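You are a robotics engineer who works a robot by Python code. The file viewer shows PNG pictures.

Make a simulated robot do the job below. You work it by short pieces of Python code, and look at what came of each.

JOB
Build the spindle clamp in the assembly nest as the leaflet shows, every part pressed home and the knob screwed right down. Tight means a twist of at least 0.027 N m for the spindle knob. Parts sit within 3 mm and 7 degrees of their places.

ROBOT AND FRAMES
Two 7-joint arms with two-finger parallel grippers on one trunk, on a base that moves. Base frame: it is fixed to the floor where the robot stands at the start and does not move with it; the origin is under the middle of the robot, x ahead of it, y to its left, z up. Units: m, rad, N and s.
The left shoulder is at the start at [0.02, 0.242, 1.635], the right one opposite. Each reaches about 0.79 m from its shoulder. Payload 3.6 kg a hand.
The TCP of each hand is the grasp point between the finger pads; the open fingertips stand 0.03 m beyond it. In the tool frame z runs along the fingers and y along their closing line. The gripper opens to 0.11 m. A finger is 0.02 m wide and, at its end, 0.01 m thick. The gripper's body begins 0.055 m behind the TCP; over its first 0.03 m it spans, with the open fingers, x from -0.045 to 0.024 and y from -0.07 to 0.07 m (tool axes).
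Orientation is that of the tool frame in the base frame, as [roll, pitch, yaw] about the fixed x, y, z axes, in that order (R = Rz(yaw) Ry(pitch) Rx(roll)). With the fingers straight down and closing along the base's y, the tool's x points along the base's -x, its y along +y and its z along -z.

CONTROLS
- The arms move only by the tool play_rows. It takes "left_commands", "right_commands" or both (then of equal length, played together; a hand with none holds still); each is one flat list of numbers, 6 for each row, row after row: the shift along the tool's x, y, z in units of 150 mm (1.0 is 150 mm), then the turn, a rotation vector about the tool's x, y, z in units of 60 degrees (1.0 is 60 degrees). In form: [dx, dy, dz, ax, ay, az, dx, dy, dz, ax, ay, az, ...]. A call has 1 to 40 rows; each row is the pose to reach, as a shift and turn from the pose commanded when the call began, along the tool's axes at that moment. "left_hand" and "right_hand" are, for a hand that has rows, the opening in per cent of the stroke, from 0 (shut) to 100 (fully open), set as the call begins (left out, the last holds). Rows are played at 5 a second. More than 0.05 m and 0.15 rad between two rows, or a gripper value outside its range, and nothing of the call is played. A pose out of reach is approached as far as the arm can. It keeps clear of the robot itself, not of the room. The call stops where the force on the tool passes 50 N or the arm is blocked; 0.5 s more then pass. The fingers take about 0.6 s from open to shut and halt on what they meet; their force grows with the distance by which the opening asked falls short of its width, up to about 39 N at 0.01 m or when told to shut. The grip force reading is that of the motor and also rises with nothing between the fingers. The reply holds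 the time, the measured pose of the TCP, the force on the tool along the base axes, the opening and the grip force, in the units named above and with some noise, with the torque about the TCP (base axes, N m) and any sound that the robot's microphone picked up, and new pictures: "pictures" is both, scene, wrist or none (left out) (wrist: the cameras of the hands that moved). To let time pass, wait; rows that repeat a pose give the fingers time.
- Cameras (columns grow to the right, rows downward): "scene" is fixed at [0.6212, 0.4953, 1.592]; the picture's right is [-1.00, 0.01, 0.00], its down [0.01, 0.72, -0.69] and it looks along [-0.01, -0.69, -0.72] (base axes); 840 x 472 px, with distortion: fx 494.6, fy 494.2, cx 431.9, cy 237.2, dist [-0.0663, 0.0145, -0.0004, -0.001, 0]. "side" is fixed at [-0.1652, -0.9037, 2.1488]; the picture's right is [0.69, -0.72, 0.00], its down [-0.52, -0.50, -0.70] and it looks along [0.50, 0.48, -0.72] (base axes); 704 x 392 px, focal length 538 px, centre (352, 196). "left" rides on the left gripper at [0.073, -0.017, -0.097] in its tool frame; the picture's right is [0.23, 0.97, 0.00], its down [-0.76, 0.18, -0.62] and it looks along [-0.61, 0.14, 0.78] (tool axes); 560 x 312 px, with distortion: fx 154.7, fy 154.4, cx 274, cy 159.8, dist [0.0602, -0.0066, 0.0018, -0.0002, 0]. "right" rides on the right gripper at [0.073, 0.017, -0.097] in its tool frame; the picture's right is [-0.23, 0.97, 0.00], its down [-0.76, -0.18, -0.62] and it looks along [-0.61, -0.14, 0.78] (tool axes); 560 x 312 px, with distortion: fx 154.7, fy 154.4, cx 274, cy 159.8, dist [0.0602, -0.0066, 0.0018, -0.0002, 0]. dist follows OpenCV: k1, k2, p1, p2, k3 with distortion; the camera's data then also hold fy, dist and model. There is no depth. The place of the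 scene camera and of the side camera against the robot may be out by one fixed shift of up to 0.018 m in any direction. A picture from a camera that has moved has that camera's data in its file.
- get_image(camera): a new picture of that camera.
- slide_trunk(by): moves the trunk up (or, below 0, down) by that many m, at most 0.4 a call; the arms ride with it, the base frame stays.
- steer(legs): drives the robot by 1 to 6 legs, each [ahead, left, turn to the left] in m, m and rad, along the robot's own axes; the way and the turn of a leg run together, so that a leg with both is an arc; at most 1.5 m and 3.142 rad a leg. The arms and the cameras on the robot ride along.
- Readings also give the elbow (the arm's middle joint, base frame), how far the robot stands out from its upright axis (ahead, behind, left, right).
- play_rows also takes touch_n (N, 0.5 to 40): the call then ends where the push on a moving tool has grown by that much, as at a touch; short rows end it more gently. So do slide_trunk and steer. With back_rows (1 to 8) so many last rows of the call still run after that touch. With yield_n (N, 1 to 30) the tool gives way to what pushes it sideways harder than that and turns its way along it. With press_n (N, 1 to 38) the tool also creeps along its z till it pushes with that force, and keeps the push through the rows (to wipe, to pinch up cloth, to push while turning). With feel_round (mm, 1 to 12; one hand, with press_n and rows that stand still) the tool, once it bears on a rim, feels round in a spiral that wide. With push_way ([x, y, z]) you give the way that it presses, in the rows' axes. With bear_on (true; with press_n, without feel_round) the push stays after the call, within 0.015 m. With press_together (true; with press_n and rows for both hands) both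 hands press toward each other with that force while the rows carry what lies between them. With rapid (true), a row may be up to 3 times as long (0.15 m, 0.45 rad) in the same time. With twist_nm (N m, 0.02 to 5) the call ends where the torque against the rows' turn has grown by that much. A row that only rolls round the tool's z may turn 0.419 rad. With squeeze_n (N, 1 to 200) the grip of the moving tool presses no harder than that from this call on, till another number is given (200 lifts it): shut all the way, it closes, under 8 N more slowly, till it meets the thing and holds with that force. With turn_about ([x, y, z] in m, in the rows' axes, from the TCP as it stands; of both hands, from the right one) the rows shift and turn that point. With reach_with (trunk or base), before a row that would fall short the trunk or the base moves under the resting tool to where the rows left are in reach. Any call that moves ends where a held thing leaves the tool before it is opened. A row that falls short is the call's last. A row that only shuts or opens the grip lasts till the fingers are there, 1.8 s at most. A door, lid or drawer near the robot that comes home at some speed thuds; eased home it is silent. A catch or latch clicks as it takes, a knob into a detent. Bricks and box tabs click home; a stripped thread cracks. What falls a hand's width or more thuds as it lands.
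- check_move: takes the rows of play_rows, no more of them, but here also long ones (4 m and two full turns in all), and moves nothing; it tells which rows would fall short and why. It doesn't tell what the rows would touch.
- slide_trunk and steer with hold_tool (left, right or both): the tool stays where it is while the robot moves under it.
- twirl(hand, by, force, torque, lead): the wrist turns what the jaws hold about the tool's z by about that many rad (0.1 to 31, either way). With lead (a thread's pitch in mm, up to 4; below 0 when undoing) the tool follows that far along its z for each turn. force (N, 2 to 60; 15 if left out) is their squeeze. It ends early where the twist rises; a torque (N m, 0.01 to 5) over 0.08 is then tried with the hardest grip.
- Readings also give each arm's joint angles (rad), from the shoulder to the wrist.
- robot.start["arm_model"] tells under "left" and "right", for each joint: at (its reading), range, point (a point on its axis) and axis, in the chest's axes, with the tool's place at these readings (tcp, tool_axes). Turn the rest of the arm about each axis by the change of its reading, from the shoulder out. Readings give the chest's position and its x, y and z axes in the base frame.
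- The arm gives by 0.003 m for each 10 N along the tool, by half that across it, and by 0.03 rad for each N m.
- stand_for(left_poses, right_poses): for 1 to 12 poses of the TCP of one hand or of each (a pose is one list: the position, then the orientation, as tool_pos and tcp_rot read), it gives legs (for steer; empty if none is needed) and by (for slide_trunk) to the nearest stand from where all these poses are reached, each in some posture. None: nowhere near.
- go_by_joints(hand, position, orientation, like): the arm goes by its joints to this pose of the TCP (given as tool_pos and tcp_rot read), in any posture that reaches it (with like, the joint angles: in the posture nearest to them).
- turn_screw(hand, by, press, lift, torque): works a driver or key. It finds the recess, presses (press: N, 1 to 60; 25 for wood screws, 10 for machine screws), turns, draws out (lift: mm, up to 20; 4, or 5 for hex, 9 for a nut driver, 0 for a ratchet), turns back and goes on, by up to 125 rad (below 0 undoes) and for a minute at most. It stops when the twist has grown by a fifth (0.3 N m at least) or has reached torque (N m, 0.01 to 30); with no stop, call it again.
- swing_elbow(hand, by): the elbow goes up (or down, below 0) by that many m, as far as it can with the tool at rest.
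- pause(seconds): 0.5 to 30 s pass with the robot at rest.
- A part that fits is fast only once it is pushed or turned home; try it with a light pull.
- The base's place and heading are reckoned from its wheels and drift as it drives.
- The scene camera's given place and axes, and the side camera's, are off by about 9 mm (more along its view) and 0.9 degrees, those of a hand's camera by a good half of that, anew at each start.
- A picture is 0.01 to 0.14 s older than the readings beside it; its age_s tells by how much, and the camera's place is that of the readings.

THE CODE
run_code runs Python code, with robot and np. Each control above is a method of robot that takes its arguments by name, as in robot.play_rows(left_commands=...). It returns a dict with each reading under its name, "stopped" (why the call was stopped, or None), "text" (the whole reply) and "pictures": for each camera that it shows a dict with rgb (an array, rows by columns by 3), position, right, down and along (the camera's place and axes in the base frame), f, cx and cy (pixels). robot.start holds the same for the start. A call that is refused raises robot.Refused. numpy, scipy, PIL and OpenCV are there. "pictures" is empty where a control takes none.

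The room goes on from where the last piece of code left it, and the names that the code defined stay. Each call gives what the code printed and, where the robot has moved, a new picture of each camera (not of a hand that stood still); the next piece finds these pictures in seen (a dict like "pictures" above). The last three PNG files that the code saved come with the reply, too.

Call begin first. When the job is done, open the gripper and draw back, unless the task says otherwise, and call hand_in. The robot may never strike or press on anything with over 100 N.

Request:
begin()

```text
The code runs in /workdir/runs/start0.
clock: 0.0
left_tool_pos: [0.396, 0.1073, 1.1978]
left_tcp_rot: [-3.141, -0.001, -3.141]
left_wrist_force: [0.1, 0.2, 0.4]
left_torque: [0.02, -0.01, -0.01]
left_grip_width: 0.1101
left_gripper_force: 0.2
left_joint angles: [0.271, -0.075, -0.347, 1.55, 0.873, -2.313, 1.21]
left_elbow: [0.1302, 0.207, 1.3428]
right_tool_pos: [0.3691, -0.2975, 1.1464]
right_tcp_rot: [3.141, -0.002, 3.139]
right_wrist_force: [1.0, -0.1, -0.3]
right_torque: [0.0, -0.01, -0.02]
right_grip_width: 0.1102
right_gripper_force: 0.1
right_joint angles: [0.141, -0.103, 0.29, 1.587, 2.292, 2.089, 2.138]
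right_elbow: [0.0902, -0.22, 1.3293]
trunk travel left (down, up): [-0.748, 0.015]
robot x, y, heading: [-0.0006, -0.0005, 0.001]
stands out: [0.453, 0.281, 0.299, 0.367]
chest position: [0.0003, 0.0001, 1.6348]
chest axes: [[1.0, 0.0, 0.0], [0.0, 1.0, 0.0001], [0.0, -0.0001, 1.0]]
at 0 s; pictures: scene, right, left, side
```

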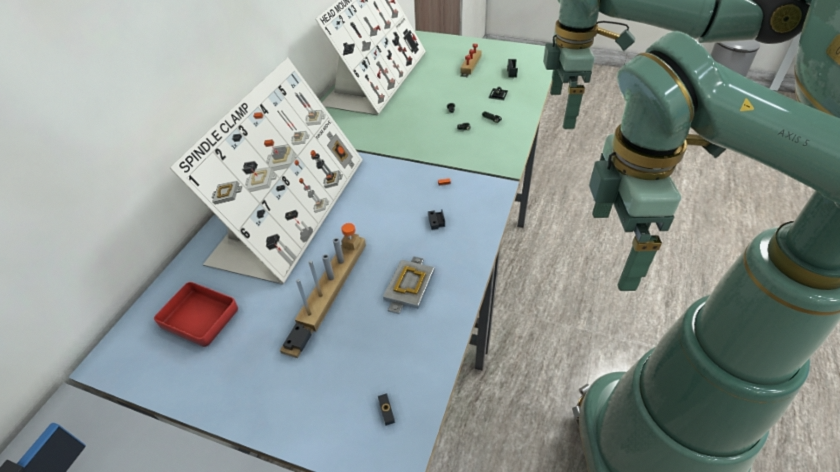

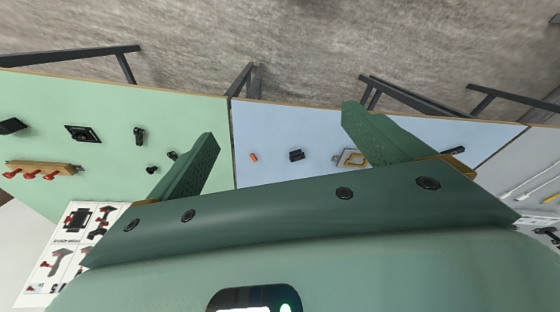

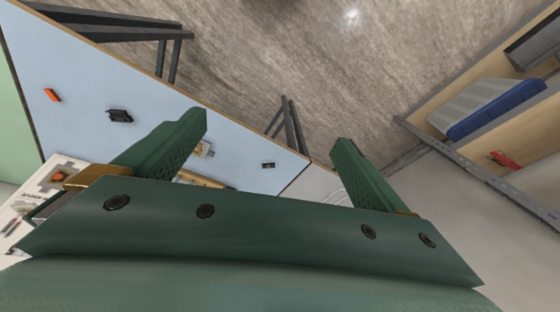

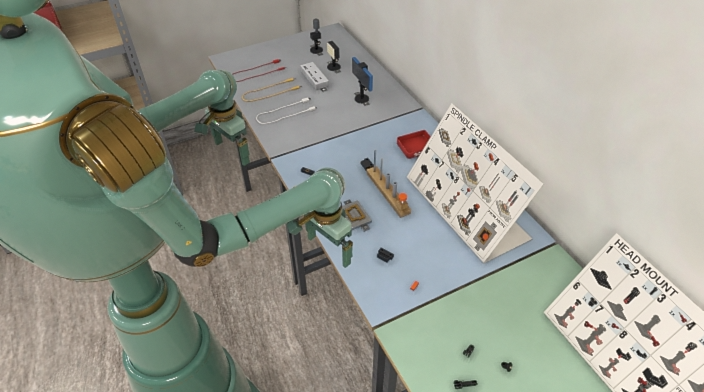

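```python
import numpy as np, cv2, json
from PIL import Image
s=robot.start
print(s.keys())
for k,v in s['pictures'].items():
    print(k,{a:(b if a!='rgb' else b.shape) for a,b in v.items()})
print(s['arm_model'])
print(s['text'])
def zoom(img,x0,y0,x1,y1,f=4,name='z.png'):
    c=img[y0:y1,x0:x1]
    c=cv2.resize(c,None,fx=f,fy=f,interpolation=cv2.INTER_CUBIC)
    Image.fromarray(c).save(name)
    return c
zoom(s['pictures']['scene']['rgb'],160,50,380,290,5,'a.png')
zoom(s['pictures']['scene']['rgb'],260,160,480,440,4,'b.png')
zoom(s['pictures']['side']['rgb'],290,90,560,300,5,'c.png')
```

```text
dict_keys(['stopped', 'text', 'clock', 'left_tool_pos', 'left_tcp_rot', 'left_wrist_force', 'left_torque', 'left_grip_width', 'left_gripper_force', 'left_joint angles', 'left_elbow', 'right_tool_pos', 'right_tcp_rot', 'right_wrist_force', 'right_torque', 'right_grip_width', 'right_gripper_force', 'right_joint angles', 'right_elbow', 'trunk travel left (down, up)', 'robot x, y, heading', 'stands out', 'chest position', 'chest axes', 'pictures', 'arm_model'])
scene {'position': array([0.6212, 0.4953, 1.592 ]), 'right': array([-0.9999,  0.0128,  0.    ]), 'down': array([ 0.0092,  0.7238, -0.6899]), 'along': array([-0.0088, -0.6898, -0.7239]), 'f': 494.6, 'cx': 431.9, 'cy': 237.2, 'fy': 494.2, 'dist': array([-0.0663,  0.0145, -0.0004, -0.001 ,  0.    ]), 'model': 'radial', 'age_s': 0.035, 'rgb': (472, 840, 3)}
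right {'position': array([ 0.2974, -0.28  ,  1.2437]), 'right': array([0.2272, 0.9738, 0.0013]), 'down': array([ 0.7616, -0.1785,  0.6229]), 'along': array([ 0.6068, -0.1407, -0.7822]), 'f': 154.7, 'cx': 274.0, 'cy': 159.8, 'fy': 154.4, 'dist': array([ 0.0602, -0.0066,  0.0018, -0.0002,  0.    ]), 'model': 'radial', 'age_s': 0.027, 'rgb': (312, 560, 3)}
left {'position': array([0.3262, 0.0919, 1.2943]), 'right': array([-0.2282,  0.9736, -0.001 ]), 'down': array([0.7601, 0.1788, 0.6247]), 'along': array([ 0.6084,  0.1418, -0.7809]), 'f': 154.7, 'cx': 274.0, 'cy': 159.8, 'fy': 154.4, 'dist': array([ 0.0602, -0.0066,  0.0018, -0.0002,  0.    ]), 'model': 'radial', 'age_s': 0.048, 'rgb': (312, 560, 3)}
side {'position': array([-0.1652, -0.9037,  2.1488]), 'right': array([ 0.6923, -0.7216,  0.    ]), 'down': array([-0.5162, -0.4952, -0.6988]), 'along': array([ 0.5042,  0.4837, -0.7154]), 'f': 538.5, 'cx': 352.0, 'cy': 196.0, 'age_s': 0.043, 'rgb': (392, 704, 3)}
{'left': {'at': [0.26965, -0.07505, -0.34767, 1.55073, 0.87284, -2.31204, 1.20969], 'range': [[-1.15192, 2.96706], [-0.40143, 2.56563], [-2.56563, 2.56563], [0.03491, 2.51327], [-2.86234, 2.86234], [-2.86234, 2.86234], [-3.00197, 3.00197]], 'point': [[0.0195, 0.1738, 0.0002], [0.0195, 0.2418, 0.0002], [0.0444, 0.2348, -0.0897], [0.1287, 0.2085, -0.2916], [0.2193, 0.1751, -0.2962], [0.3964, 0.1083, -0.246], [0.3964, 0.1083, -0.301]], 'axis': [[0.0, -1.0, 0.0001], [0.9638, 0.0, 0.2667], [-0.266, 0.075, 0.9611], [-0.3471, -0.9375, -0.0229], [-0.9045, 0.3411, -0.256], [-0.81, -0.3059, 0.5004], [0.0002, 0.0002, 1.0]], 'slides': [False, False, False, False, False, False, False], 'tcp': [0.3964, 0.1082, -0.436], 'tool_axes': [[-1.0, -0.0001, 0.0002], [0.0, 1.0, -0.0002], [-0.0002, -0.0002, -1.0]]}, 'right': {'at': [0.14102,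 -0.1035, 0.2906, 1.58633, 2.29162, 2.08829, 2.13838], 'range': [[-1.15192, 2.96706], [-0.40143, 2.56563], [-2.56563, 2.56563], [0.03491, 2.51327], [-2.86234, 2.86234], [-2.86234, 2.86234], [-3.00197, 3.00197]], 'point': [[0.0195, -0.1736, 0.0003], [0.0195, -0.2416, 0.0003], [0.0326, -0.2319, -0.0919], [0.091, -0.2177, -0.3039], [0.1831, -0.2412, -0.3214], [0.3692, -0.2973, -0.2977], [0.3693, -0.2973, -0.3527]], 'axis': [[0.0, -1.0, 0.0001], [-0.99, 0.0, -0.1409], [0.1401, 0.1033, -0.9847], [-0.2697, -0.953, -0.1384], [0.9504, -0.2865, 0.1209], [0.7302, 0.4657, -0.4999], [0.0002, 0.0002, -1.0]], 'slides': [False, False, False, False, False, False, False], 'tcp': [0.3693, -0.2973, -0.4877], 'tool_axes': [[-1.0, 0.0, -0.0002], [0.0, 1.0, 0.0002], [0.0002, 0.0002, -1.0]]}}
clock: 0.0
left_tool_pos: [0.396, 0.1073, 1.1978]
left_tcp_rot: [-3.141, -0.001, -3.141]
left_wrist_force: [0.1, 0.2, 0.4]
left_torque: [0.02, -0.01, -0.01]
left_grip_width: 0.1101
left_gripper_force: 0.2
left_joint angles: [0.271, -0.075, -0.347, 1.55, 0.873, -2.313, 1.21]
left_elbow: [0.1302, 0.207, 1.3428]
right_tool_pos: [0.3691, -0.2975, 1.1464]
right_tcp_rot: [3.141, -0.002, 3.139]
right_wrist_force: [1.0, -0.1, -0.3]
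right_torque: [0.0, -0.01, -0.02]
right_grip_width: 0.1102
right_gripper_force: 0.1
right_joint angles: [0.141, -0.103, 0.29, 1.587, 2.292, 2.089, 2.138]
right_elbow: [0.0902, -0.22, 1.3293]
trunk travel left (down, up): [-0.748, 0.015]
robot x, y, heading: [-0.0006, -0.0005, 0.001]
stands out: [0.453, 0.281, 0.299, 0.367]
chest position: [0.0003, 0.0001, 1.6348]
chest axes: [[1.0, 0.0, 0.0], [0.0, 1.0, 0.0001], [0.0, -0.0001, 1.0]]
at 0 s; pictures: a.png, b.png, c.png
```

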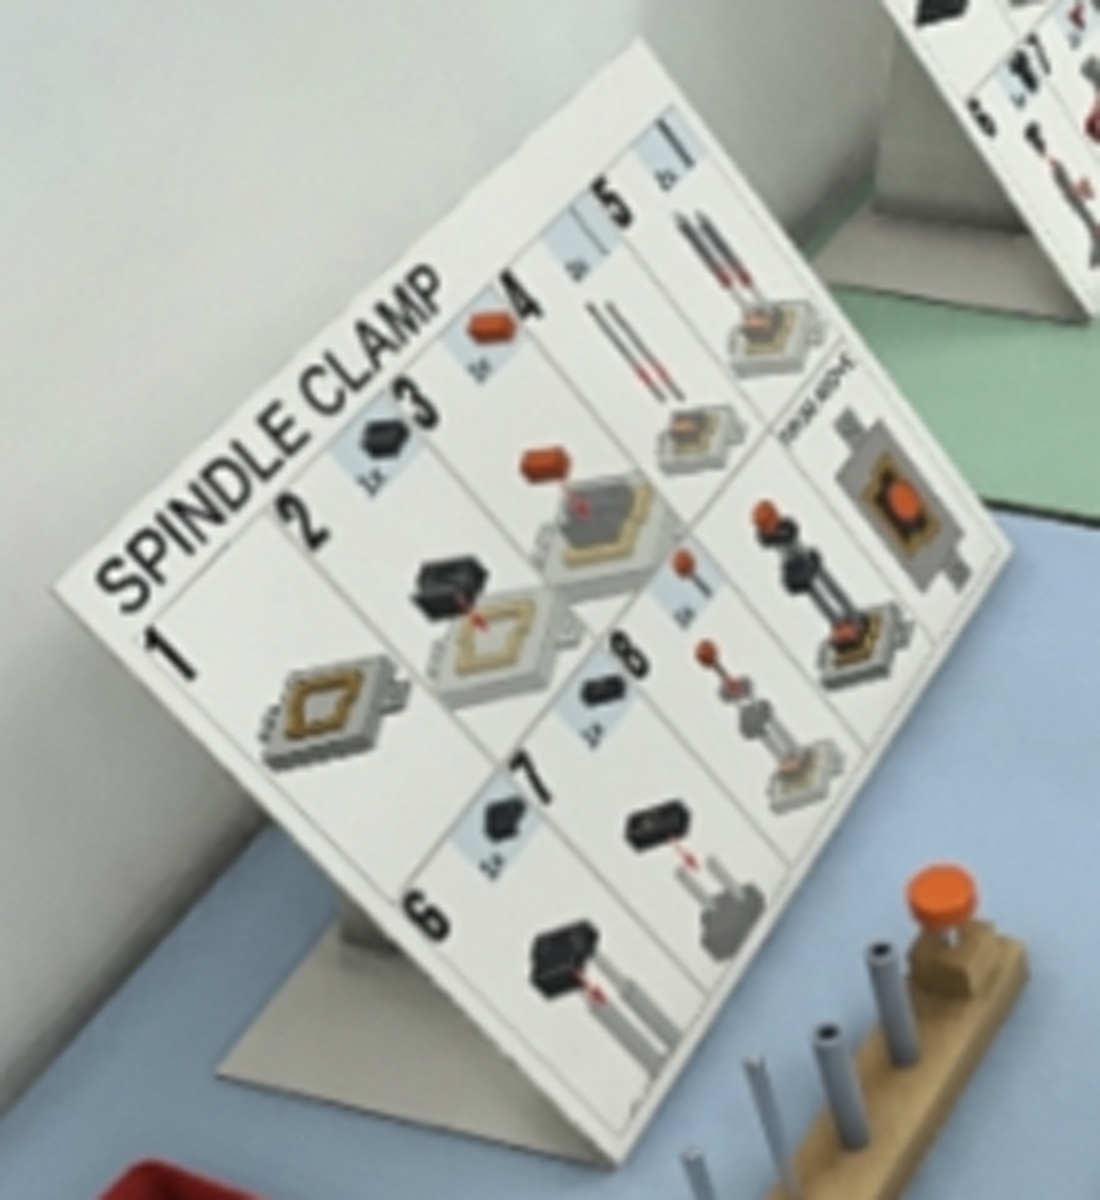

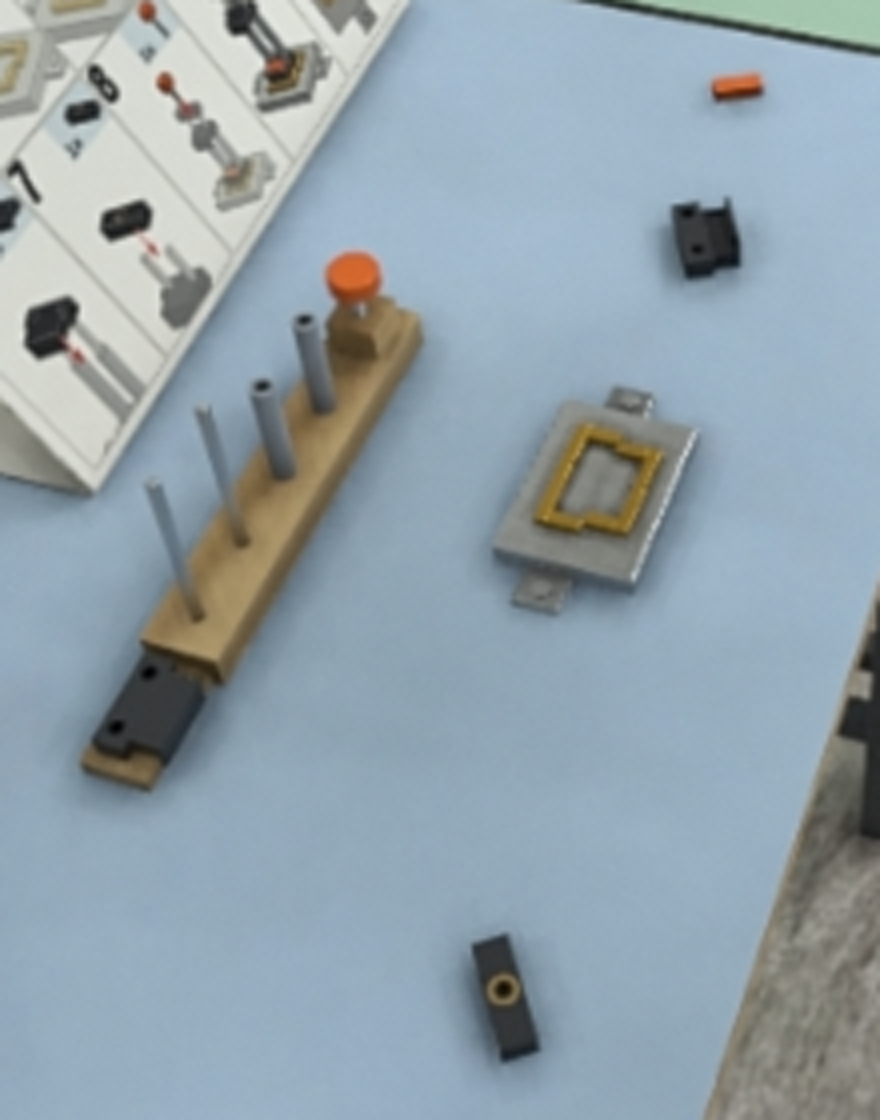

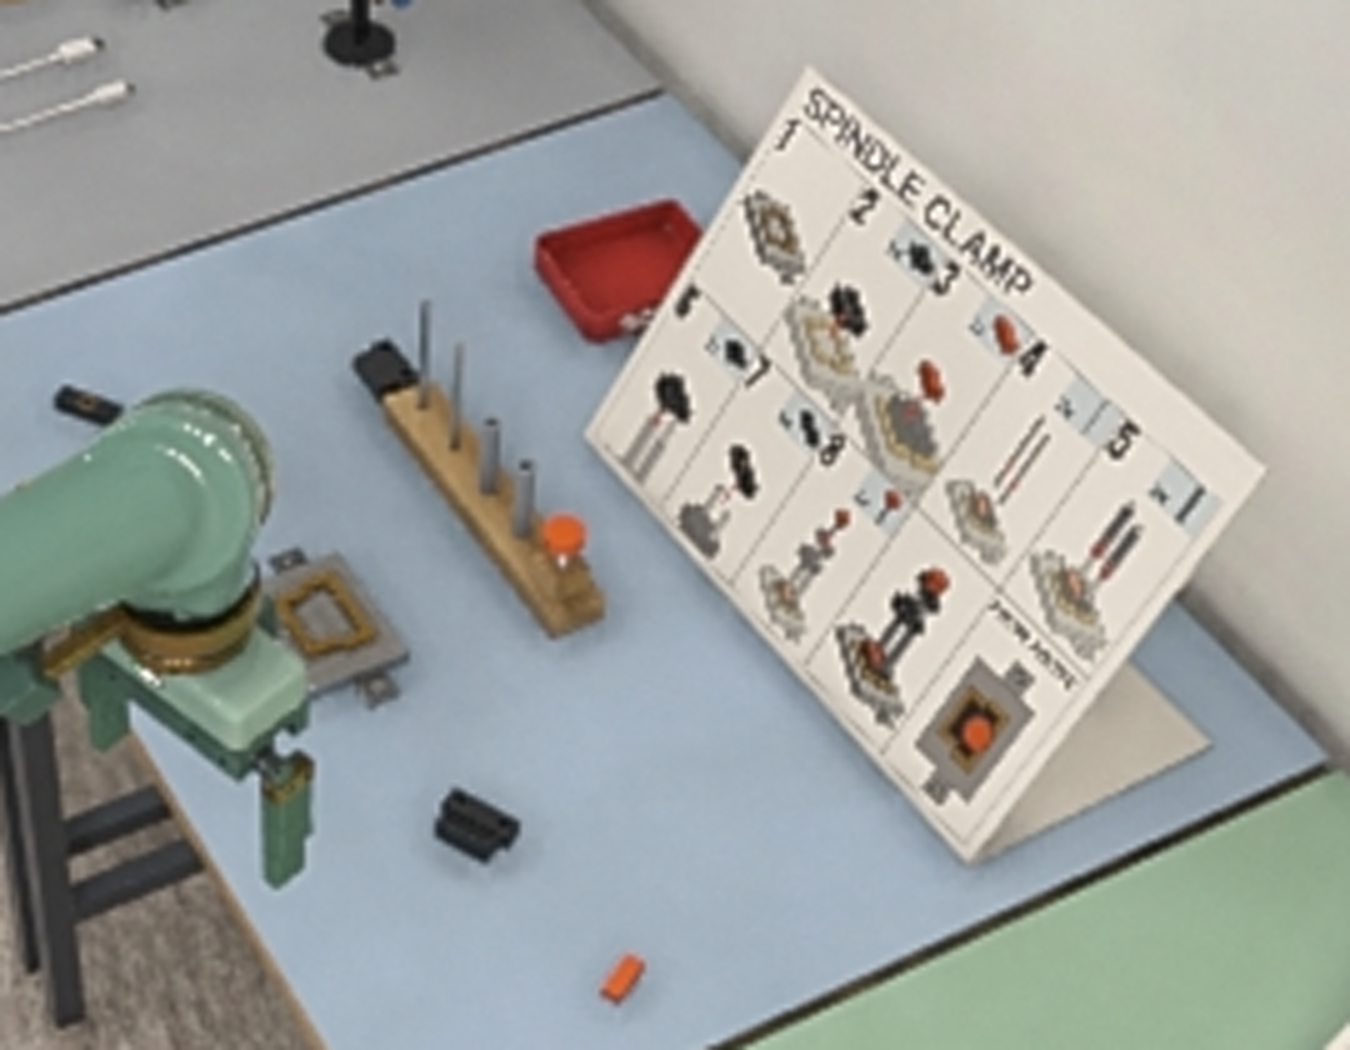

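```python
from scipy.spatial.transform import Rotation as Rot
np.set_printoptions(precision=4,suppress=True,linewidth=160)
def KD(p):
    K=np.array([[p['f'],0,p['cx']],[0,p.get('fy',p['f']),p['cy']],[0,0,1.]])
    D=np.array(p.get('dist',np.zeros(5)),float)
    return K,D
def camR(p):
    R=np.stack([p['right'],p['down'],p['along']],1).astype(float)
    U,_,Vt=np.linalg.svd(R); return U@Vt
def ray(p,u,v):
    K,D=KD(p)
    n=cv2.undistortPointsIter(np.array([[[u,v]]],float),K,D,None,None,(3,100,1e-9))[0,0]
    d=camR(p)@np.array([n[0],n[1],1.]); return np.array(p['position'],float),d/np.linalg.norm(d)
def onz(p,u,v,z):
    o,d=ray(p,u,v); return o+d*(z-o[2])/d[2]
def proj(p,X):
    X=np.atleast_2d(np.array(X,float)); K,D=KD(p)
    Xc=(X-p['position'])@camR(p)
    return cv2.projectPoints(Xc,np.zeros(3),np.zeros(3),K,D)[0][:,0]
def tri(obs):
    A=np.zeros((3,3));b=np.zeros(3);rs=[]
    for p,u,v in obs:
        o,d=ray(p,u,v);M=np.eye(3)-np.outer(d,d);A+=M;b+=M@o;rs.append((o,d))
    X=np.linalg.solve(A,b)
    return X,[round(float(np.linalg.norm(np.cross(X-o,d))),4) for o,d in rs]
P0=s['pictures']
sc,sd,L0,R0=P0['scene'],P0['side'],P0['left'],P0['right']
print('orange',tri([(sc,444.3,181.7),(sd,414.4,285.6)]),tri([(sc,444.3,181.7),(sd,414.4,285.6),(L0,52,95),(R0,253.5,157)]))
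print('base',tri([(sc,436.5,219.5),(sd,385.4,255)]),tri([(sc,436.5,219.5),(sd,385.4,255),(L0,120,116),(R0,297,155)]))
print('knob',tri([(sc,348.5,227.5),(sd,402.6,196.6)]))
print('bridge',tri([(sc,386,407),(sd,307.5,171)]),tri([(sc,386,407),(L0,268,165)]))
print('rod1',tri([(sc,298.5,280.5),(sd,375,150)]))
print('rod2',tri([(sc,311,262),(sd,382,158.6)]))
print('tube1',tri([(sc,325.7,256.5),(sd,388.2,174.6)]))
print('tube2',tri([(sc,336.2,240),(sd,395.4,183)]))
print('leaf TL',tri([(sc,170.5,167.5),(sd,451.5,103)]))
print('leaf TR',tri([(sc,288,57),(sd,543,183.5)]))
print('leaf BL',tri([(sc,283,283),(sd,407,177)]))
print('leaf BR',tri([(sc,363,160),(sd,484,262)]))
print('table corner',tri([(sc,520,179),(sd,373,328)]))
print('nest',tri([(sc,410,280),(sd,355,212.5)]))
```

```text
orange (array([ 0.5953, -0.4038,  0.8496]), [0.017, 0.017]) (array([ 0.5874, -0.4114,  0.8537]), [0.0181, 0.0205, 0.012, 0.011])
base (array([ 0.6169, -0.2718,  0.8553]), [0.0178, 0.0178]) (array([ 0.61  , -0.2773,  0.8558]), [0.0158, 0.0223, 0.0103, 0.0113])
knob (array([ 0.7901, -0.1893,  0.9178]), [0.0185, 0.0185])
bridge (array([0.7001, 0.1582, 0.8716]), [0.0147, 0.0147]) (array([0.6903, 0.1573, 0.86  ]), [0.0038, 0.0038])
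rod1 (array([ 0.8483, -0.0161,  0.9712]), [0.0194, 0.0194])
rod2 (array([ 0.8351, -0.0588,  0.9679]), [0.0195, 0.0195])
tube1 (array([ 0.8206, -0.1005,  0.9341]), [0.0191, 0.0191])
tube2 (array([ 0.8072, -0.1424,  0.9332]), [0.0196, 0.0196])
leaf TL (array([ 1.0607, -0.1502,  1.1077]), [0.0237, 0.0237])
leaf TR (array([ 0.9426, -0.5474,  1.101 ]), [0.0231, 0.0231])
leaf BL (array([ 0.9181, -0.1044,  0.8558]), [0.0216, 0.0216])
leaf BR (array([ 0.799, -0.501,  0.847]), [0.0234, 0.0234])
table corner (array([ 0.4143, -0.4091,  0.8488]), [0.0141, 0.0141])
nest (array([ 0.6701, -0.0945,  0.8699]), [0.0176, 0.0176])
at 0 s; pictures: none, as the robot has not moved
```

```python
yaw=np.pi-np.radians(16.7)
def pose(x,y,z,yw=yaw): return [x,y,z,np.pi,0,yw]
Lp=[pose(0.67,-0.09,0.88),pose(0.67,-0.09,1.1),pose(0.85,-0.01,0.95),pose(0.86,0.05,0.88),pose(0.69,0.157,0.88),pose(0.79,-0.19,0.92),pose(0.85,-0.01,1.08)]
Rp=[pose(0.67,-0.09,0.88),pose(0.67,-0.09,1.1),pose(0.61,-0.277,0.88),pose(0.59,-0.41,0.88),pose(0.79,-0.19,0.92),pose(0.82,-0.1,1.05)]
for a in [dict(left_poses=Lp),dict(right_poses=Rp),dict(left_poses=Lp,right_poses=Rp)]:
    try:
        r=robot.stand_for(**a); print(r['text'])
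    except Exception as e: print('E',e)
print([m for m in dir(robot) if not m.startswith('_')])
```

```text
legs: [[0.3, -0.15, 0.0], [0.0, 0.0, -0.262]]
by: -0.4
legs: [[0.3, 0.0, 0.0]]
by: -0.4
legs: [[0.375, -0.075, 0.0]]
by: -0.4
['Refused', 'start']
at 0 s; pictures: scene, side
```

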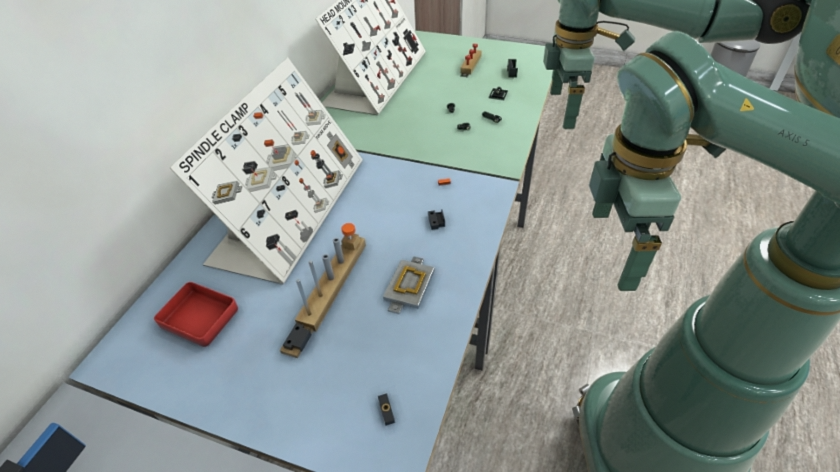

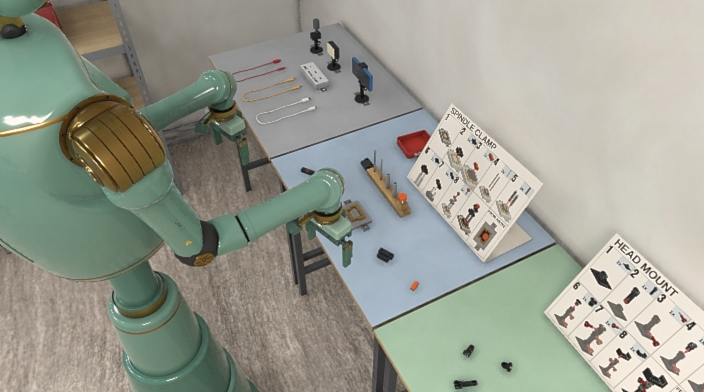

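```python
th=np.radians(-16.7); nv=np.array([np.cos(th),np.sin(th),0]); tv=np.array([-np.sin(th),np.cos(th),0]); zv=np.array([0,0,1.])
def nt(X): X=np.array(X); return np.array([X@nv,X@tv,X[2]])
for nm,p,u,v in [('legR',sc,480,368),('legL',L0,285,97),('legR',L0,188,36),('legL',R0,470,87),('legL',R0,362,77),('legR',R0,250,65),('legL',sd,303,292)]:
    print(nm,nt(onz(p,u,v,0)))
for p,u,v in [(sc,520,179),(sc,427,470),(sc,70,380),(L0,310,160),(sd,373,328),(sd,272,159)]:
    print(nt(onz(p,u,v,0.85)))
r=robot.steer(legs=[[0,0,-0.2915]])
print(r['text'])
```

```text
legR [ 0.5275 -0.2328  0.    ]
legL [0.5788 0.4505 0.    ]
legR [ 0.5805 -0.2803  0.    ]
legL [0.6063 1.2238 0.    ]
legL [0.5679 0.4533 0.    ]
legR [ 0.5379 -0.334   0.    ]
legL [0.6182 0.4736 0.    ]
[ 0.5006 -0.265   0.85  ]
[0.5259 0.4221 0.85  ]
[1.1376 0.4571 0.85  ]
[0.5293 0.4734 0.85  ]
[ 0.5286 -0.2738  0.85  ]
[0.5663 0.4963 0.85  ]
clock: 1.5
left_tool_pos: [0.4116, -0.0112, 1.198]
left_tcp_rot: [-3.141, -0.001, 2.848]
left_wrist_force: [0.0, -0.4, 0.2]
left_torque: [0.02, 0.0, 0.01]
left_grip_width: 0.1101
left_gripper_force: 0.1
left_joint angles: [0.269, -0.075, -0.347, 1.55, 0.873, -2.311, 1.21]
left_elbow: [0.186, 0.1617, 1.34]
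right_tool_pos: [0.2679, -0.3921, 1.1464]
right_tcp_rot: [-3.141, 0.0, 2.849]
right_wrist_force: [-0.5, 0.1, 0.0]
right_torque: [0.0, 0.01, -0.01]
right_grip_width: 0.1102
right_gripper_force: 0.0
right_joint angles: [0.143, -0.103, 0.291, 1.583, 2.293, 2.086, 2.14]
right_elbow: [0.0246, -0.2366, 1.3313]
trunk travel left (down, up): [-0.748, 0.015]
robot x, y, heading: [-0.0025, 0.0019, -0.291]
stands out: [0.453, 0.292, 0.3, 0.367]
chest position: [0.0005, 0.0005, 1.6348]
chest axes: [[0.9572, -0.2896, -0.0001], [0.2896, 0.9572, -0.0003], [0.0002, 0.0003, 1.0]]
at 2 s; pictures: scene, right, left, side
```

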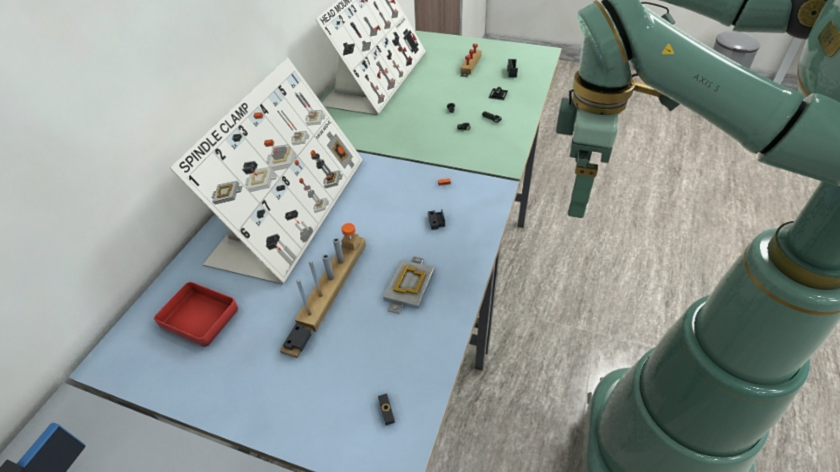

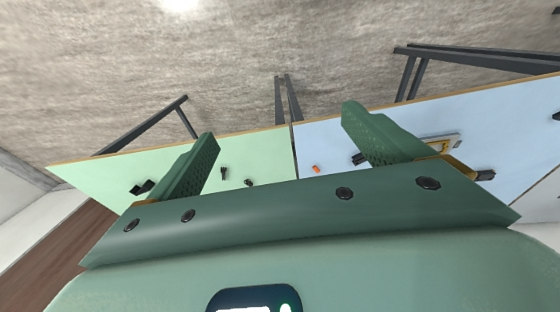

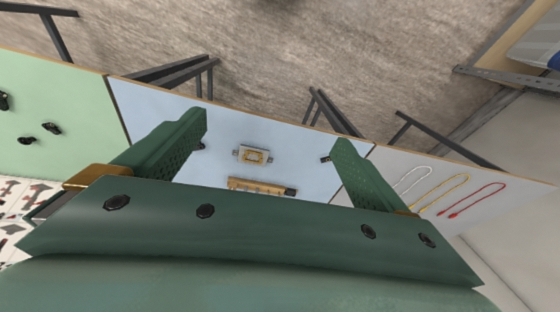

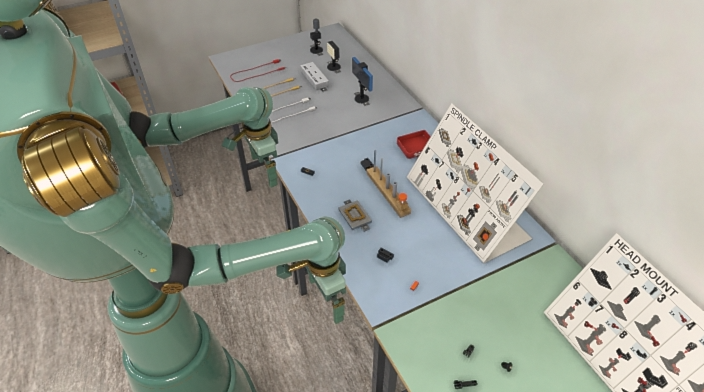

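```python
r=robot.steer(legs=[[0,0.10,0],[0.29,0,0]])
print(r['text'])
```

```text
clock: 6.1
left_tool_pos: [0.7112, 0.0026, 1.1985]
left_tcp_rot: [-3.141, 0.001, 2.846]
left_wrist_force: [-0.3, -0.1, -0.4]
left_torque: [0.0, 0.0, -0.01]
left_grip_width: 0.1101
left_gripper_force: 0.1
left_joint angles: [0.269, -0.075, -0.347, 1.55, 0.873, -2.311, 1.21]
left_elbow: [0.4828, 0.1735, 1.3433]
right_tool_pos: [0.5689, -0.3777, 1.146]
right_tcp_rot: [-3.141, 0.0, 2.848]
right_wrist_force: [-0.8, 0.5, 1.2]
right_torque: [-0.02, -0.01, 0.02]
right_grip_width: 0.1102
right_gripper_force: 0.2
right_joint angles: [0.143, -0.103, 0.291, 1.583, 2.292, 2.086, 2.14]
right_elbow: [0.3265, -0.2218, 1.3324]
trunk travel left (down, up): [-0.748, 0.015]
robot x, y, heading: [0.3004, 0.017, -0.295]
stands out: [0.452, 0.31, 0.3, 0.367]
chest position: [0.3008, 0.0139, 1.6345]
chest axes: [[0.957, -0.2901, 0.0004], [0.2901, 0.957, 0.0], [-0.0004, 0.0001, 1.0]]
at 6 s; pictures: scene, right, left, side
```

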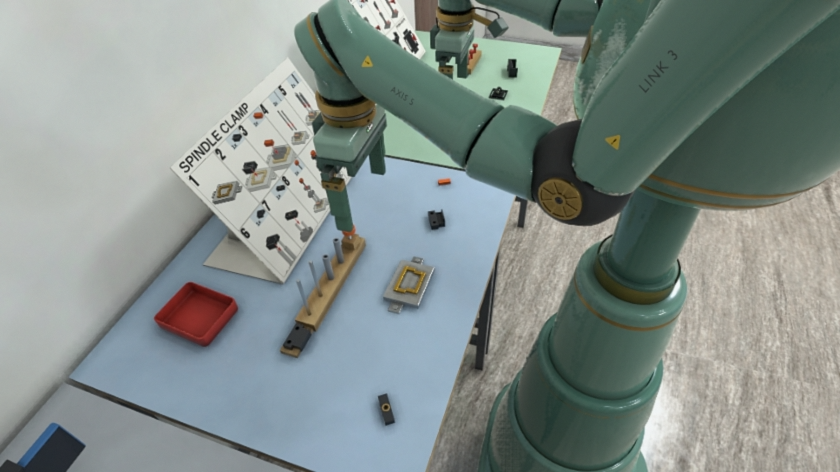

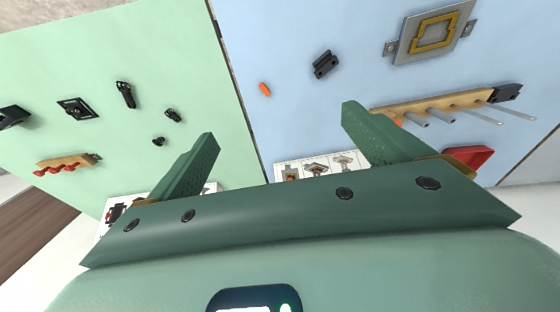

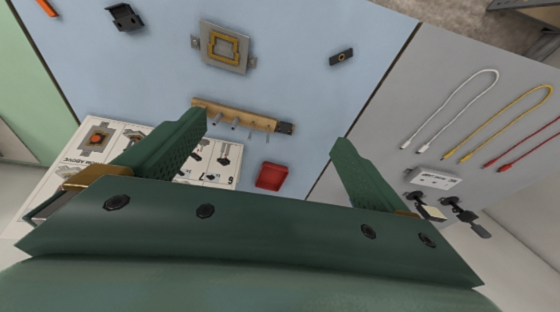

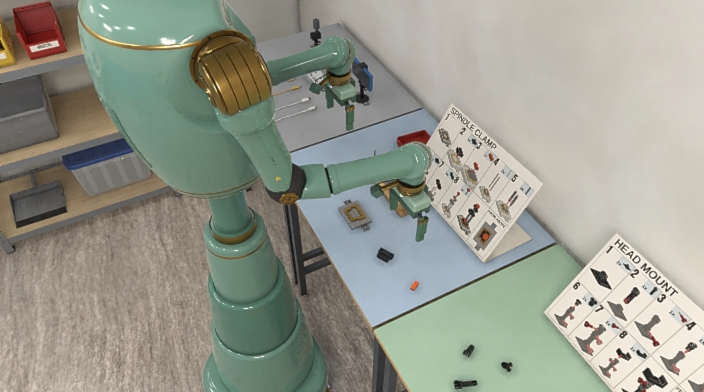

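```python
W=np.stack([nv,tv,zv],1)   # work -> base
ST={'r':r}
def upd(r):
    if 'left_tool_pos' in r: ST['r']=r
    return r
def cur(h,r=None):
    r=r or ST['r']
    return W.T@np.array(r[h+'_tool_pos']), W.T@Rot.from_euler('xyz',r[h+'_tcp_rot']).as_matrix()
RD=np.diag([-1.,1,-1])
def Rz(a): return Rot.from_euler('z',a,degrees=True).as_matrix()
def Ry(a): return Rot.from_euler('y',a,degrees=True).as_matrix()
def Rx(a): return Rot.from_euler('x',a,degrees=True).as_matrix()
def ori(yaw=0,tilt=0): # tilt>0: fingers point ahead (away from the camera side)
    return Rz(yaw)@Ry(-tilt)@RD
def mkrows(p0,R0_,wps,step=0.03,astep=0.11):
    rows=[];pa,Ra=p0,R0_
    for p,R in wps:
        p=np.array(p,float); rv=Rot.from_matrix(Ra.T@R).as_rotvec()
        n=max(1,int(np.ceil(max(np.linalg.norm(p-pa)/step,np.linalg.norm(rv)/astep))))
        for i in range(1,n+1):
            pi=pa+(p-pa)*i/n; Ri=Ra@Rot.from_rotvec(rv*i/n).as_matrix()
            rows.append(np.r_[R0_.T@(pi-p0)/0.15,Rot.from_matrix(R0_.T@Ri).as_rotvec()/(np.pi/3)])
        pa,Ra=p,R
    return rows
def brief(r,h):
    p,R=cur(h,r); e=Rot.from_matrix(R@RD.T).as_euler('xyz',degrees=True)
    print(h,'p',p,'rpy',np.round(e,2),'F',np.round(W.T@np.array(r[h+'_wrist_force']),1),'T',np.round(W.T@np.array(r[h+'_torque']),3),'w',r[h+'_grip_width'],'gf',r[h+'_gripper_force'],'elb',np.round(W.T@np.array(r[h+'_elbow']),2),'stop',r['stopped'])
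    ex=[l for l in r['text'].split('\n') if l.split(':')[0] not in KNOWN]
    if ex: print('   ',ex)
KNOWN=set(l.split(':')[0] for l in s['text'].split('\n'))
def play(h,rows,grip=None,quiet=False,**kw):
    a={h+'_commands':[float(x) for x in np.concatenate(rows)]}
    if grip is not None: a[h+'_hand']=float(grip)
    r=upd(robot.play_rows(**a,**kw))
    if not quiet: brief(r,h)
    return r
def path(h,wps,grip=None,step=0.03,astep=0.11,hold=0,quiet=False,**kw):
    p0,R0_=cur(h); rows=mkrows(p0,R0_,wps,step,astep); rows+= [rows[-1]]*hold
    return play(h,rows,grip,quiet,**kw)
def move(h,p,R=None,**kw):
    if R is None: R=cur(h)[1]
    return path(h,[(p,R)],**kw)
def chk(h,wps):
    p0,R0_=cur(h); rows=mkrows(p0,R0_,wps,0.05,0.15)
    r=robot.check_move(**{h+'_commands':[float(x) for x in np.concatenate(rows)]}); print(r['text']); return r
def wcam(p):
    q=dict(p)
    for k in ['position','right','down','along']: q[k]=W.T@np.array(p[k])
    return q
def snap(c):
    r=robot.get_image(camera=c); upd(r); return wcam(r['pictures'][c])
r=upd(robot.slide_trunk(by=-0.2,hold_tool='both'))
print(r['text'])
for i in range(3):
    r=robot.get_image(camera='left'); print(r.keys()); print(r['text'])
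```

```text
clock: 7.1
left_tool_pos: [0.7116, 0.0026, 1.1989]
left_tcp_rot: [-3.141, 0.001, 2.848]
left_wrist_force: [-0.7, -1.0, -0.2]
left_torque: [-0.01, 0.01, 0.02]
left_grip_width: 0.1101
left_gripper_force: 0.2
left_joint angles: [0.269, -0.106, -0.314, 1.593, 0.899, -2.405, 1.241]
left_elbow: [0.4837, 0.1669, 1.3286]
left hand out of reach, approached as far as the arm can: row 1
right_tool_pos: [0.569, -0.3778, 1.1458]
right_tcp_rot: [-3.141, 0.0, 2.848]
right_wrist_force: [-0.1, 0.0, 0.0]
right_torque: [0.01, -0.02, -0.03]
right_grip_width: 0.1102
right_gripper_force: 0.1
right_joint angles: [0.141, -0.089, 0.271, 1.634, 2.258, 2.169, 2.105]
right_elbow: [0.3259, -0.2253, 1.3151]
trunk travel left (down, up): [-0.731, 0.032]
robot x, y, heading: [0.3002, 0.0171, -0.295]
stands out: [0.452, 0.31, 0.301, 0.368]
chest position: [0.3006, 0.0141, 1.6186]
chest axes: [[0.957, -0.2901, -0.0004], [0.2901, 0.957, -0.0001], [0.0005, 0.0, 1.0]]
dict_keys(['stopped', 'text', 'taken', 'pictures'])
taken
dict_keys(['stopped', 'text', 'taken', 'pictures'])
taken
dict_keys(['stopped', 'text', 'taken', 'pictures'])
taken
at 7 s; pictures: scene, side
```

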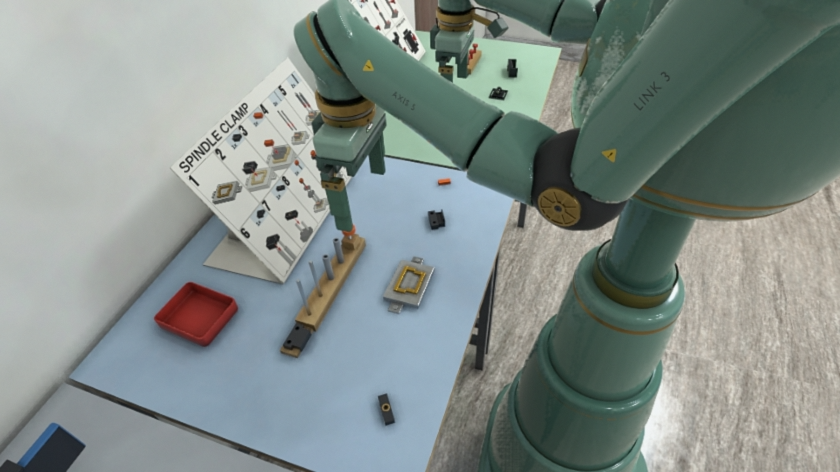

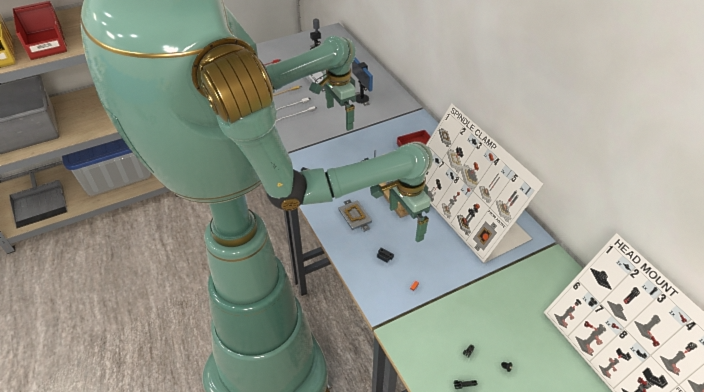

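```python
from scipy.optimize import least_squares
AM=s['arm_model']
def fk_chest(h,q):
    m=AM[h];R=np.eye(3);t=np.zeros(3);pts=[]
    for i in range(7):
        a=np.array(m['axis'][i]);a=a/np.linalg.norm(a);p=np.array(m['point'][i])
        pts.append(R@p+t)
        Ri=Rot.from_rotvec(a*(q[i]-m['at'][i])).as_matrix()
        t=R@(p-Ri@p)+t;R=R@Ri
    return R@np.array(m['tcp'])+t,R@np.array(m['tool_axes']),pts
def chest(r=None,dz=0):
    r=r or ST['r']; C=np.array(r['chest axes']);return W.T@np.array(r['chest position'])+np.array([0,0,dz]),C
r=ST['r']
for h in ['left','right']:
    p,R,pts=fk_chest(h,r[h+'_joint angles']); c,C=chest()
    for CC in (C,C.T):
        print(h,c+W.T@CC@p,cur(h)[0])
def fk(h,q,cz=None):
    c,C=chest()
    if cz is not None: c=np.array([c[0],c[1],cz])
    M=W.T@C.T
    p,R,pts=fk_chest(h,q);return c+M@p,M@R,[c+M@x for x in pts]
def ik(h,p,R,q0,cz=None,q2=None):
    rg=np.array(AM[h]['range'])
    def f(q):
        pp,RR,pts=fk(h,q,cz)
        e=np.r_[(pp-p)*10,Rot.from_matrix(RR.T@R).as_rotvec(),1e-3*(q-q0)]
        if q2 is not None: e=np.r_[e,0.02*(q[1]-q2)]
        return e
    o=least_squares(f,np.clip(q0,rg[:,0]+1e-3,rg[:,1]-1e-3),bounds=(rg[:,0],rg[:,1]))
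    return o.x,np.linalg.norm(o.fun[:6]),fk(h,o.x,cz)[2][3]
for cz in [1.45,1.38,1.3]:
    print('cz',cz)
    for h,p in [('left',[0.67,0.1,0.87]),('left',[0.67,0.1,1.07]),('left',[0.82,0.23,0.95]),('left',[0.82,0.3,0.87]),('left',[0.82,0.1,0.92]),('left',[0.62,0.35,0.87]),('right',[0.67,0.1,0.87]),('right',[0.67,0.1,1.07]),('right',[0.67,-0.22,0.87]),('right',[0.82,0.05,0.92]),('right',[0.82,0.14,0.92]),('right',[0.82,0.23,0.95])]:
        q,e,el=ik(h,np.array(p),RD,np.array(r[h+'_joint angles']),cz,q2=0.5)
        print(h,p,np.round(q,2),round(e,4),np.round(el,2))
```

```text
left [0.5545 0.4098 1.1986] [0.6808 0.207  1.1989]
left [0.6807 0.2073 1.1982] [0.6808 0.207  1.1989]
right [0.7572 0.0561 1.1464] [ 0.6536 -0.1984  1.1458]
right [ 0.6528 -0.1994  1.1461] [ 0.6536 -0.1984  1.1458]
cz 1.45
left [0.67, 0.1, 0.87] [ 0.75 -0.11 -1.55  0.65  1.24 -1.2   1.27] 0.0003 [0.51 0.28 1.23]
left [0.67, 0.1, 1.07] [ 1.07  0.19 -1.54  1.51  1.64 -1.78  1.89] 0.0001 [0.58 0.37 1.3 ]
left [0.82, 0.23, 0.95] [ 1.01 -0.09 -1.39  0.2   1.55 -1.2   0.66] 0.0501 [0.57 0.29 1.29]
left [0.82, 0.3, 0.87] [ 0.81  0.   -0.73  0.19  0.84 -0.88  0.4 ] 0.2698 [0.55 0.32 1.25]
left [0.82, 0.1, 0.92] [ 0.9  -0.27 -1.21  0.19  1.1  -0.9   0.79] 0.3459 [0.54 0.23 1.28]
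left [0.62, 0.35, 0.87] [ 0.21  0.49 -0.73  1.37  0.96 -1.47  0.96] 0.0 [0.39 0.47 1.18]
right [0.67, 0.1, 0.87] [ 0.37 -0.4  -0.06  0.74  2.46  1.39  3.  ] 0.1147 [ 0.43 -0.02  1.19]
right [0.67, 0.1, 1.07] [ 0.51 -0.08 -0.76  1.5   2.49  2.46  3.  ] 0.0001 [ 0.47 -0.1   1.19]
right [0.67, -0.22, 0.87] [ 0.22  0.18 -0.03  1.1   2.86  1.58  2.61] 0.0001 [ 0.4  -0.2   1.16]
right [0.82, 0.05, 0.92] [ 0.91 -0.4   1.2   0.26  1.64  0.95  3.  ] 0.2587 [ 0.54 -0.05  1.27]
right [0.82, 0.14, 0.92] [ 0.81 -0.4   0.29  0.24  2.6   0.89  3.  ] 0.4942 [ 0.53 -0.03  1.27]
right [0.82, 0.23, 0.95] [ 0.63 -0.4  -0.33  0.62  2.86  1.08  3.  ] 0.8176 [ 0.49 -0.01  1.24]
cz 1.38
left [0.67, 0.1, 0.87] [ 0.84  0.06 -1.55  1.09  1.33 -1.47  1.56] 0.0001 [0.54 0.33 1.17]
left [0.67, 0.1, 1.07] [ 1.23  0.22 -1.54  1.63  1.83 -1.87  2.01] 0.0001 [0.6  0.38 1.28]
left [0.82, 0.23, 0.95] [ 1.12  0.17 -1.52  0.75  1.69 -1.46  1.04] 0.0002 [0.59 0.36 1.24]
left [0.82, 0.3, 0.87] [ 0.99  0.03 -1.36  0.2   1.58 -1.19  0.52] 0.0313 [0.57 0.32 1.21]
left [0.82, 0.1, 0.92] [ 1.06 -0.29 -1.44  0.2   1.5  -1.2   0.88] 0.1437 [0.56 0.22 1.24]
left [0.62, 0.35, 0.87] [ 0.12  0.5  -0.53  1.65  1.06 -1.82  1.08] 0.0 [0.36 0.48 1.1 ]
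right [0.67, 0.1, 0.87] [ 0.29 -0.36 -0.3   1.09  2.34  1.79  3.  ] 0.0005 [ 0.41 -0.02  1.11]
right [0.67, 0.1, 1.07] [ 0.71  0.01 -0.89  1.62  2.57  2.74  3.  ] 0.0001 [ 0.52 -0.12  1.15]
right [0.67, -0.22, 0.87] [ 0.17  0.31 -0.14  1.42  2.86  1.89  2.61] 0.0001 [ 0.38 -0.23  1.09]
right [0.82, 0.05, 0.92] [ 1.   -0.4   0.83  0.23  1.8   1.33  3.  ] 0.0596 [ 0.56 -0.04  1.24]
right [0.82, 0.14, 0.92] [ 0.88 -0.4  -0.04  0.35  2.7   1.29  3.  ] 0.3104 [ 0.54 -0.02  1.22]
right [0.82, 0.23, 0.95] [ 0.72 -0.4  -0.41  0.71  2.86  1.37  3.  ] 0.643 [ 0.51 -0.01  1.19]
cz 1.3
left [0.67, 0.1, 0.87] [ 0.97  0.16 -1.54  1.38  1.51 -1.68  1.78] 0.0001 [0.56 0.36 1.12]
left [0.67, 0.1, 1.07] [ 1.44  0.23 -1.54  1.7   2.07 -1.93  2.09] 0.0001 [0.61 0.38 1.26]
left [0.82, 0.23, 0.95] [ 1.24  0.29 -1.5   1.02  1.81 -1.65  1.25] 0.0001 [0.6 0.4 1.2]
left [0.82, 0.3, 0.87] [ 1.1   0.34 -1.47  0.85  1.69 -1.46  0.97] 0.0001 [0.58 0.42 1.16]
left [0.82, 0.1, 0.92] [ 1.21 -0.23 -1.53  0.37  1.77 -1.54  1.08] 0.0011 [0.58 0.24 1.2 ]
left [0.62, 0.35, 0.87] [ 0.12  0.5  -0.41  1.9   1.31 -2.22  1.31] 0.0 [0.36 0.48 1.03]
right [0.67, 0.1, 0.87] [ 0.39 -0.17 -0.63  1.37  2.45  2.23  3.  ] 0.0002 [ 0.44 -0.07  1.03]
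right [0.67, 0.1, 1.07] [ 0.93  0.08 -0.94  1.71  2.76  2.86  3.  ] 0.0942 [ 0.56 -0.14  1.13]
right [0.67, -0.22, 0.87] [ 0.2   0.46 -0.22  1.67  2.86  2.2   2.61] 0.0 [ 0.39 -0.28  1.03]
right [0.82, 0.05, 0.92] [ 0.92 -0.17 -0.56  0.7   2.86  1.93  3.  ] 0.0002 [ 0.56 -0.08  1.13]
right [0.82, 0.14, 0.92] [ 0.96 -0.4  -0.26  0.5   2.67  1.71  3.  ] 0.1584 [ 0.55 -0.01  1.16]
right [0.82, 0.23, 0.95] [ 0.86 -0.4  -0.49  0.76  2.86  1.67  3.  ] 0.507 [ 0.53 -0.01  1.14]
at 7 s; pictures: none, as the robot has not moved
```

```python
r=upd(robot.steer(legs=[[0.03,0,0]]))
for h in ['left','right']:
    r=upd(robot.swing_elbow(hand=h,by=0.12)); brief(r,h); print(r[h+'_joint angles'])
p,R=cur('right')
q=np.array(r['right_joint angles'])
for q0 in [[q[0],q[1],q[2],q[3],-0.9,-2,-1],[q[0],q[1],q[2],q[3],0.9,-2,1],[q[0],q[1],q[2],q[3],-2,2,-2]]:
    print(ik('right',p,R,np.array(q0),q2=q[1]))
print(chest())
```

```text
left p [0.7096 0.2071 1.1976] rpy [ 0.03 -0.06 -0.24] F [-0.  -0.6 -0.2] T [-0.004 -0.022  0.03 ] w 0.1101 gf 0.1 elb [0.57 0.45 1.45] stop None
[0.942, 0.463, -1.461, 1.593, 1.517, -1.691, 1.66]
right p [ 0.6845 -0.1997  1.1456] rpy [-0.15  0.   -0.12] F [-0.1  0.3  0.3] T [ 0.015 -0.016  0.02 ] w 0.1102 gf 0.2 elb [ 0.4  -0.25  1.33] stop None
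    ['right hand out of reach, approached as far as the arm can: row 1']
[0.129, 0.374, -0.213, 1.63, 2.834, 2.065, 2.665]
(array([ 0.1323,  0.3673, -0.2096,  1.6207,  1.0773, -2.0581,  0.9065]), np.float64(4.177085569915399e-06), array([ 0.3993, -0.2491,  1.3334]))
(array([ 0.1339,  0.3739, -0.2171,  1.6207,  1.0821, -2.054 ,  0.911 ]), np.float64(2.9192710945534293e-07), array([ 0.3996, -0.2508,  1.3341]))
(array([ 0.4232,  0.779 , -0.8756,  1.6208, -2.8054,  1.6445, -3.002 ]), np.float64(0.0001235967443734959), array([ 0.4468, -0.3462,  1.4113]))
(array([0.314 , 0.099 , 1.6204]), array([[ 0.9569, -0.2904, -0.0006],
       [ 0.2904,  0.9569,  0.0005],
       [ 0.0004, -0.0007,  1.    ]]))
at 12 s; pictures: scene, right, left, side
```

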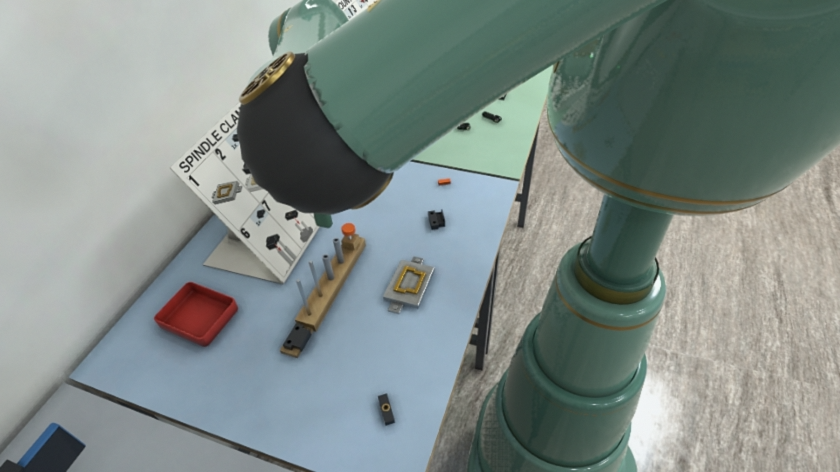

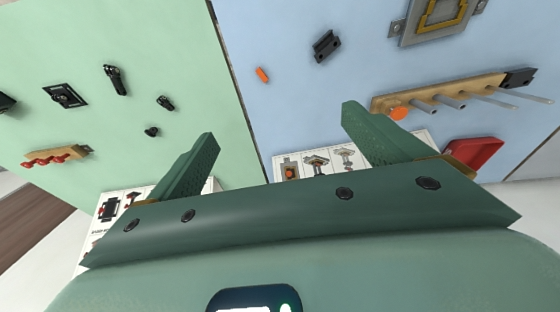

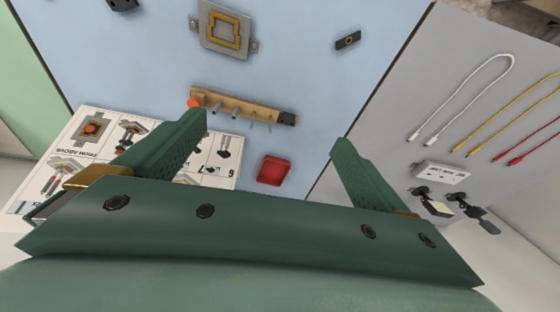

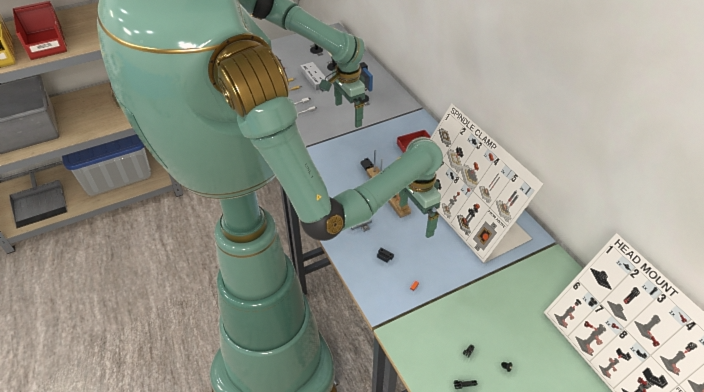

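```python
def gbj(h,p,R,like=None):
    a=dict(hand=h,position=[float(x) for x in W@np.array(p)],orientation=[float(x) for x in Rot.from_matrix(W@R).as_euler('xyz')])
    if like is not None: a['like']=[float(x) for x in like]
    r=upd(robot.go_by_joints(**a)); brief(r,h); print(r[h+'_joint angles']); return r
pt=np.array([0.68,-0.15,1.19])
q,e,el=ik('right',pt,RD,np.array([0.5,0.8,-1,1.6,1.8,-1.8,1.4]),q2=0.7); print(q,e,el)
try:
    r=gbj('right',pt,RD,q)
except robot.Refused as e: print(e)
```

```text
[ 0.4184  0.7024 -0.8047  1.7845  1.3983 -1.9211  1.3579] 9.328598505670832e-07 [ 0.4529 -0.3285  1.3986]
right p [ 0.6812 -0.1498  1.1894] rpy [ 0.09  0.   -0.06] F [ 0.4 -1.2 -0.4] T [-0.025  0.013 -0.04 ] w 0.1102 gf 0.0 elb [ 0.46 -0.33  1.41] stop None
[0.449, 0.726, -0.846, 1.785, 1.412, -1.892, 1.365]
at 17 s; pictures: scene, right, side
```

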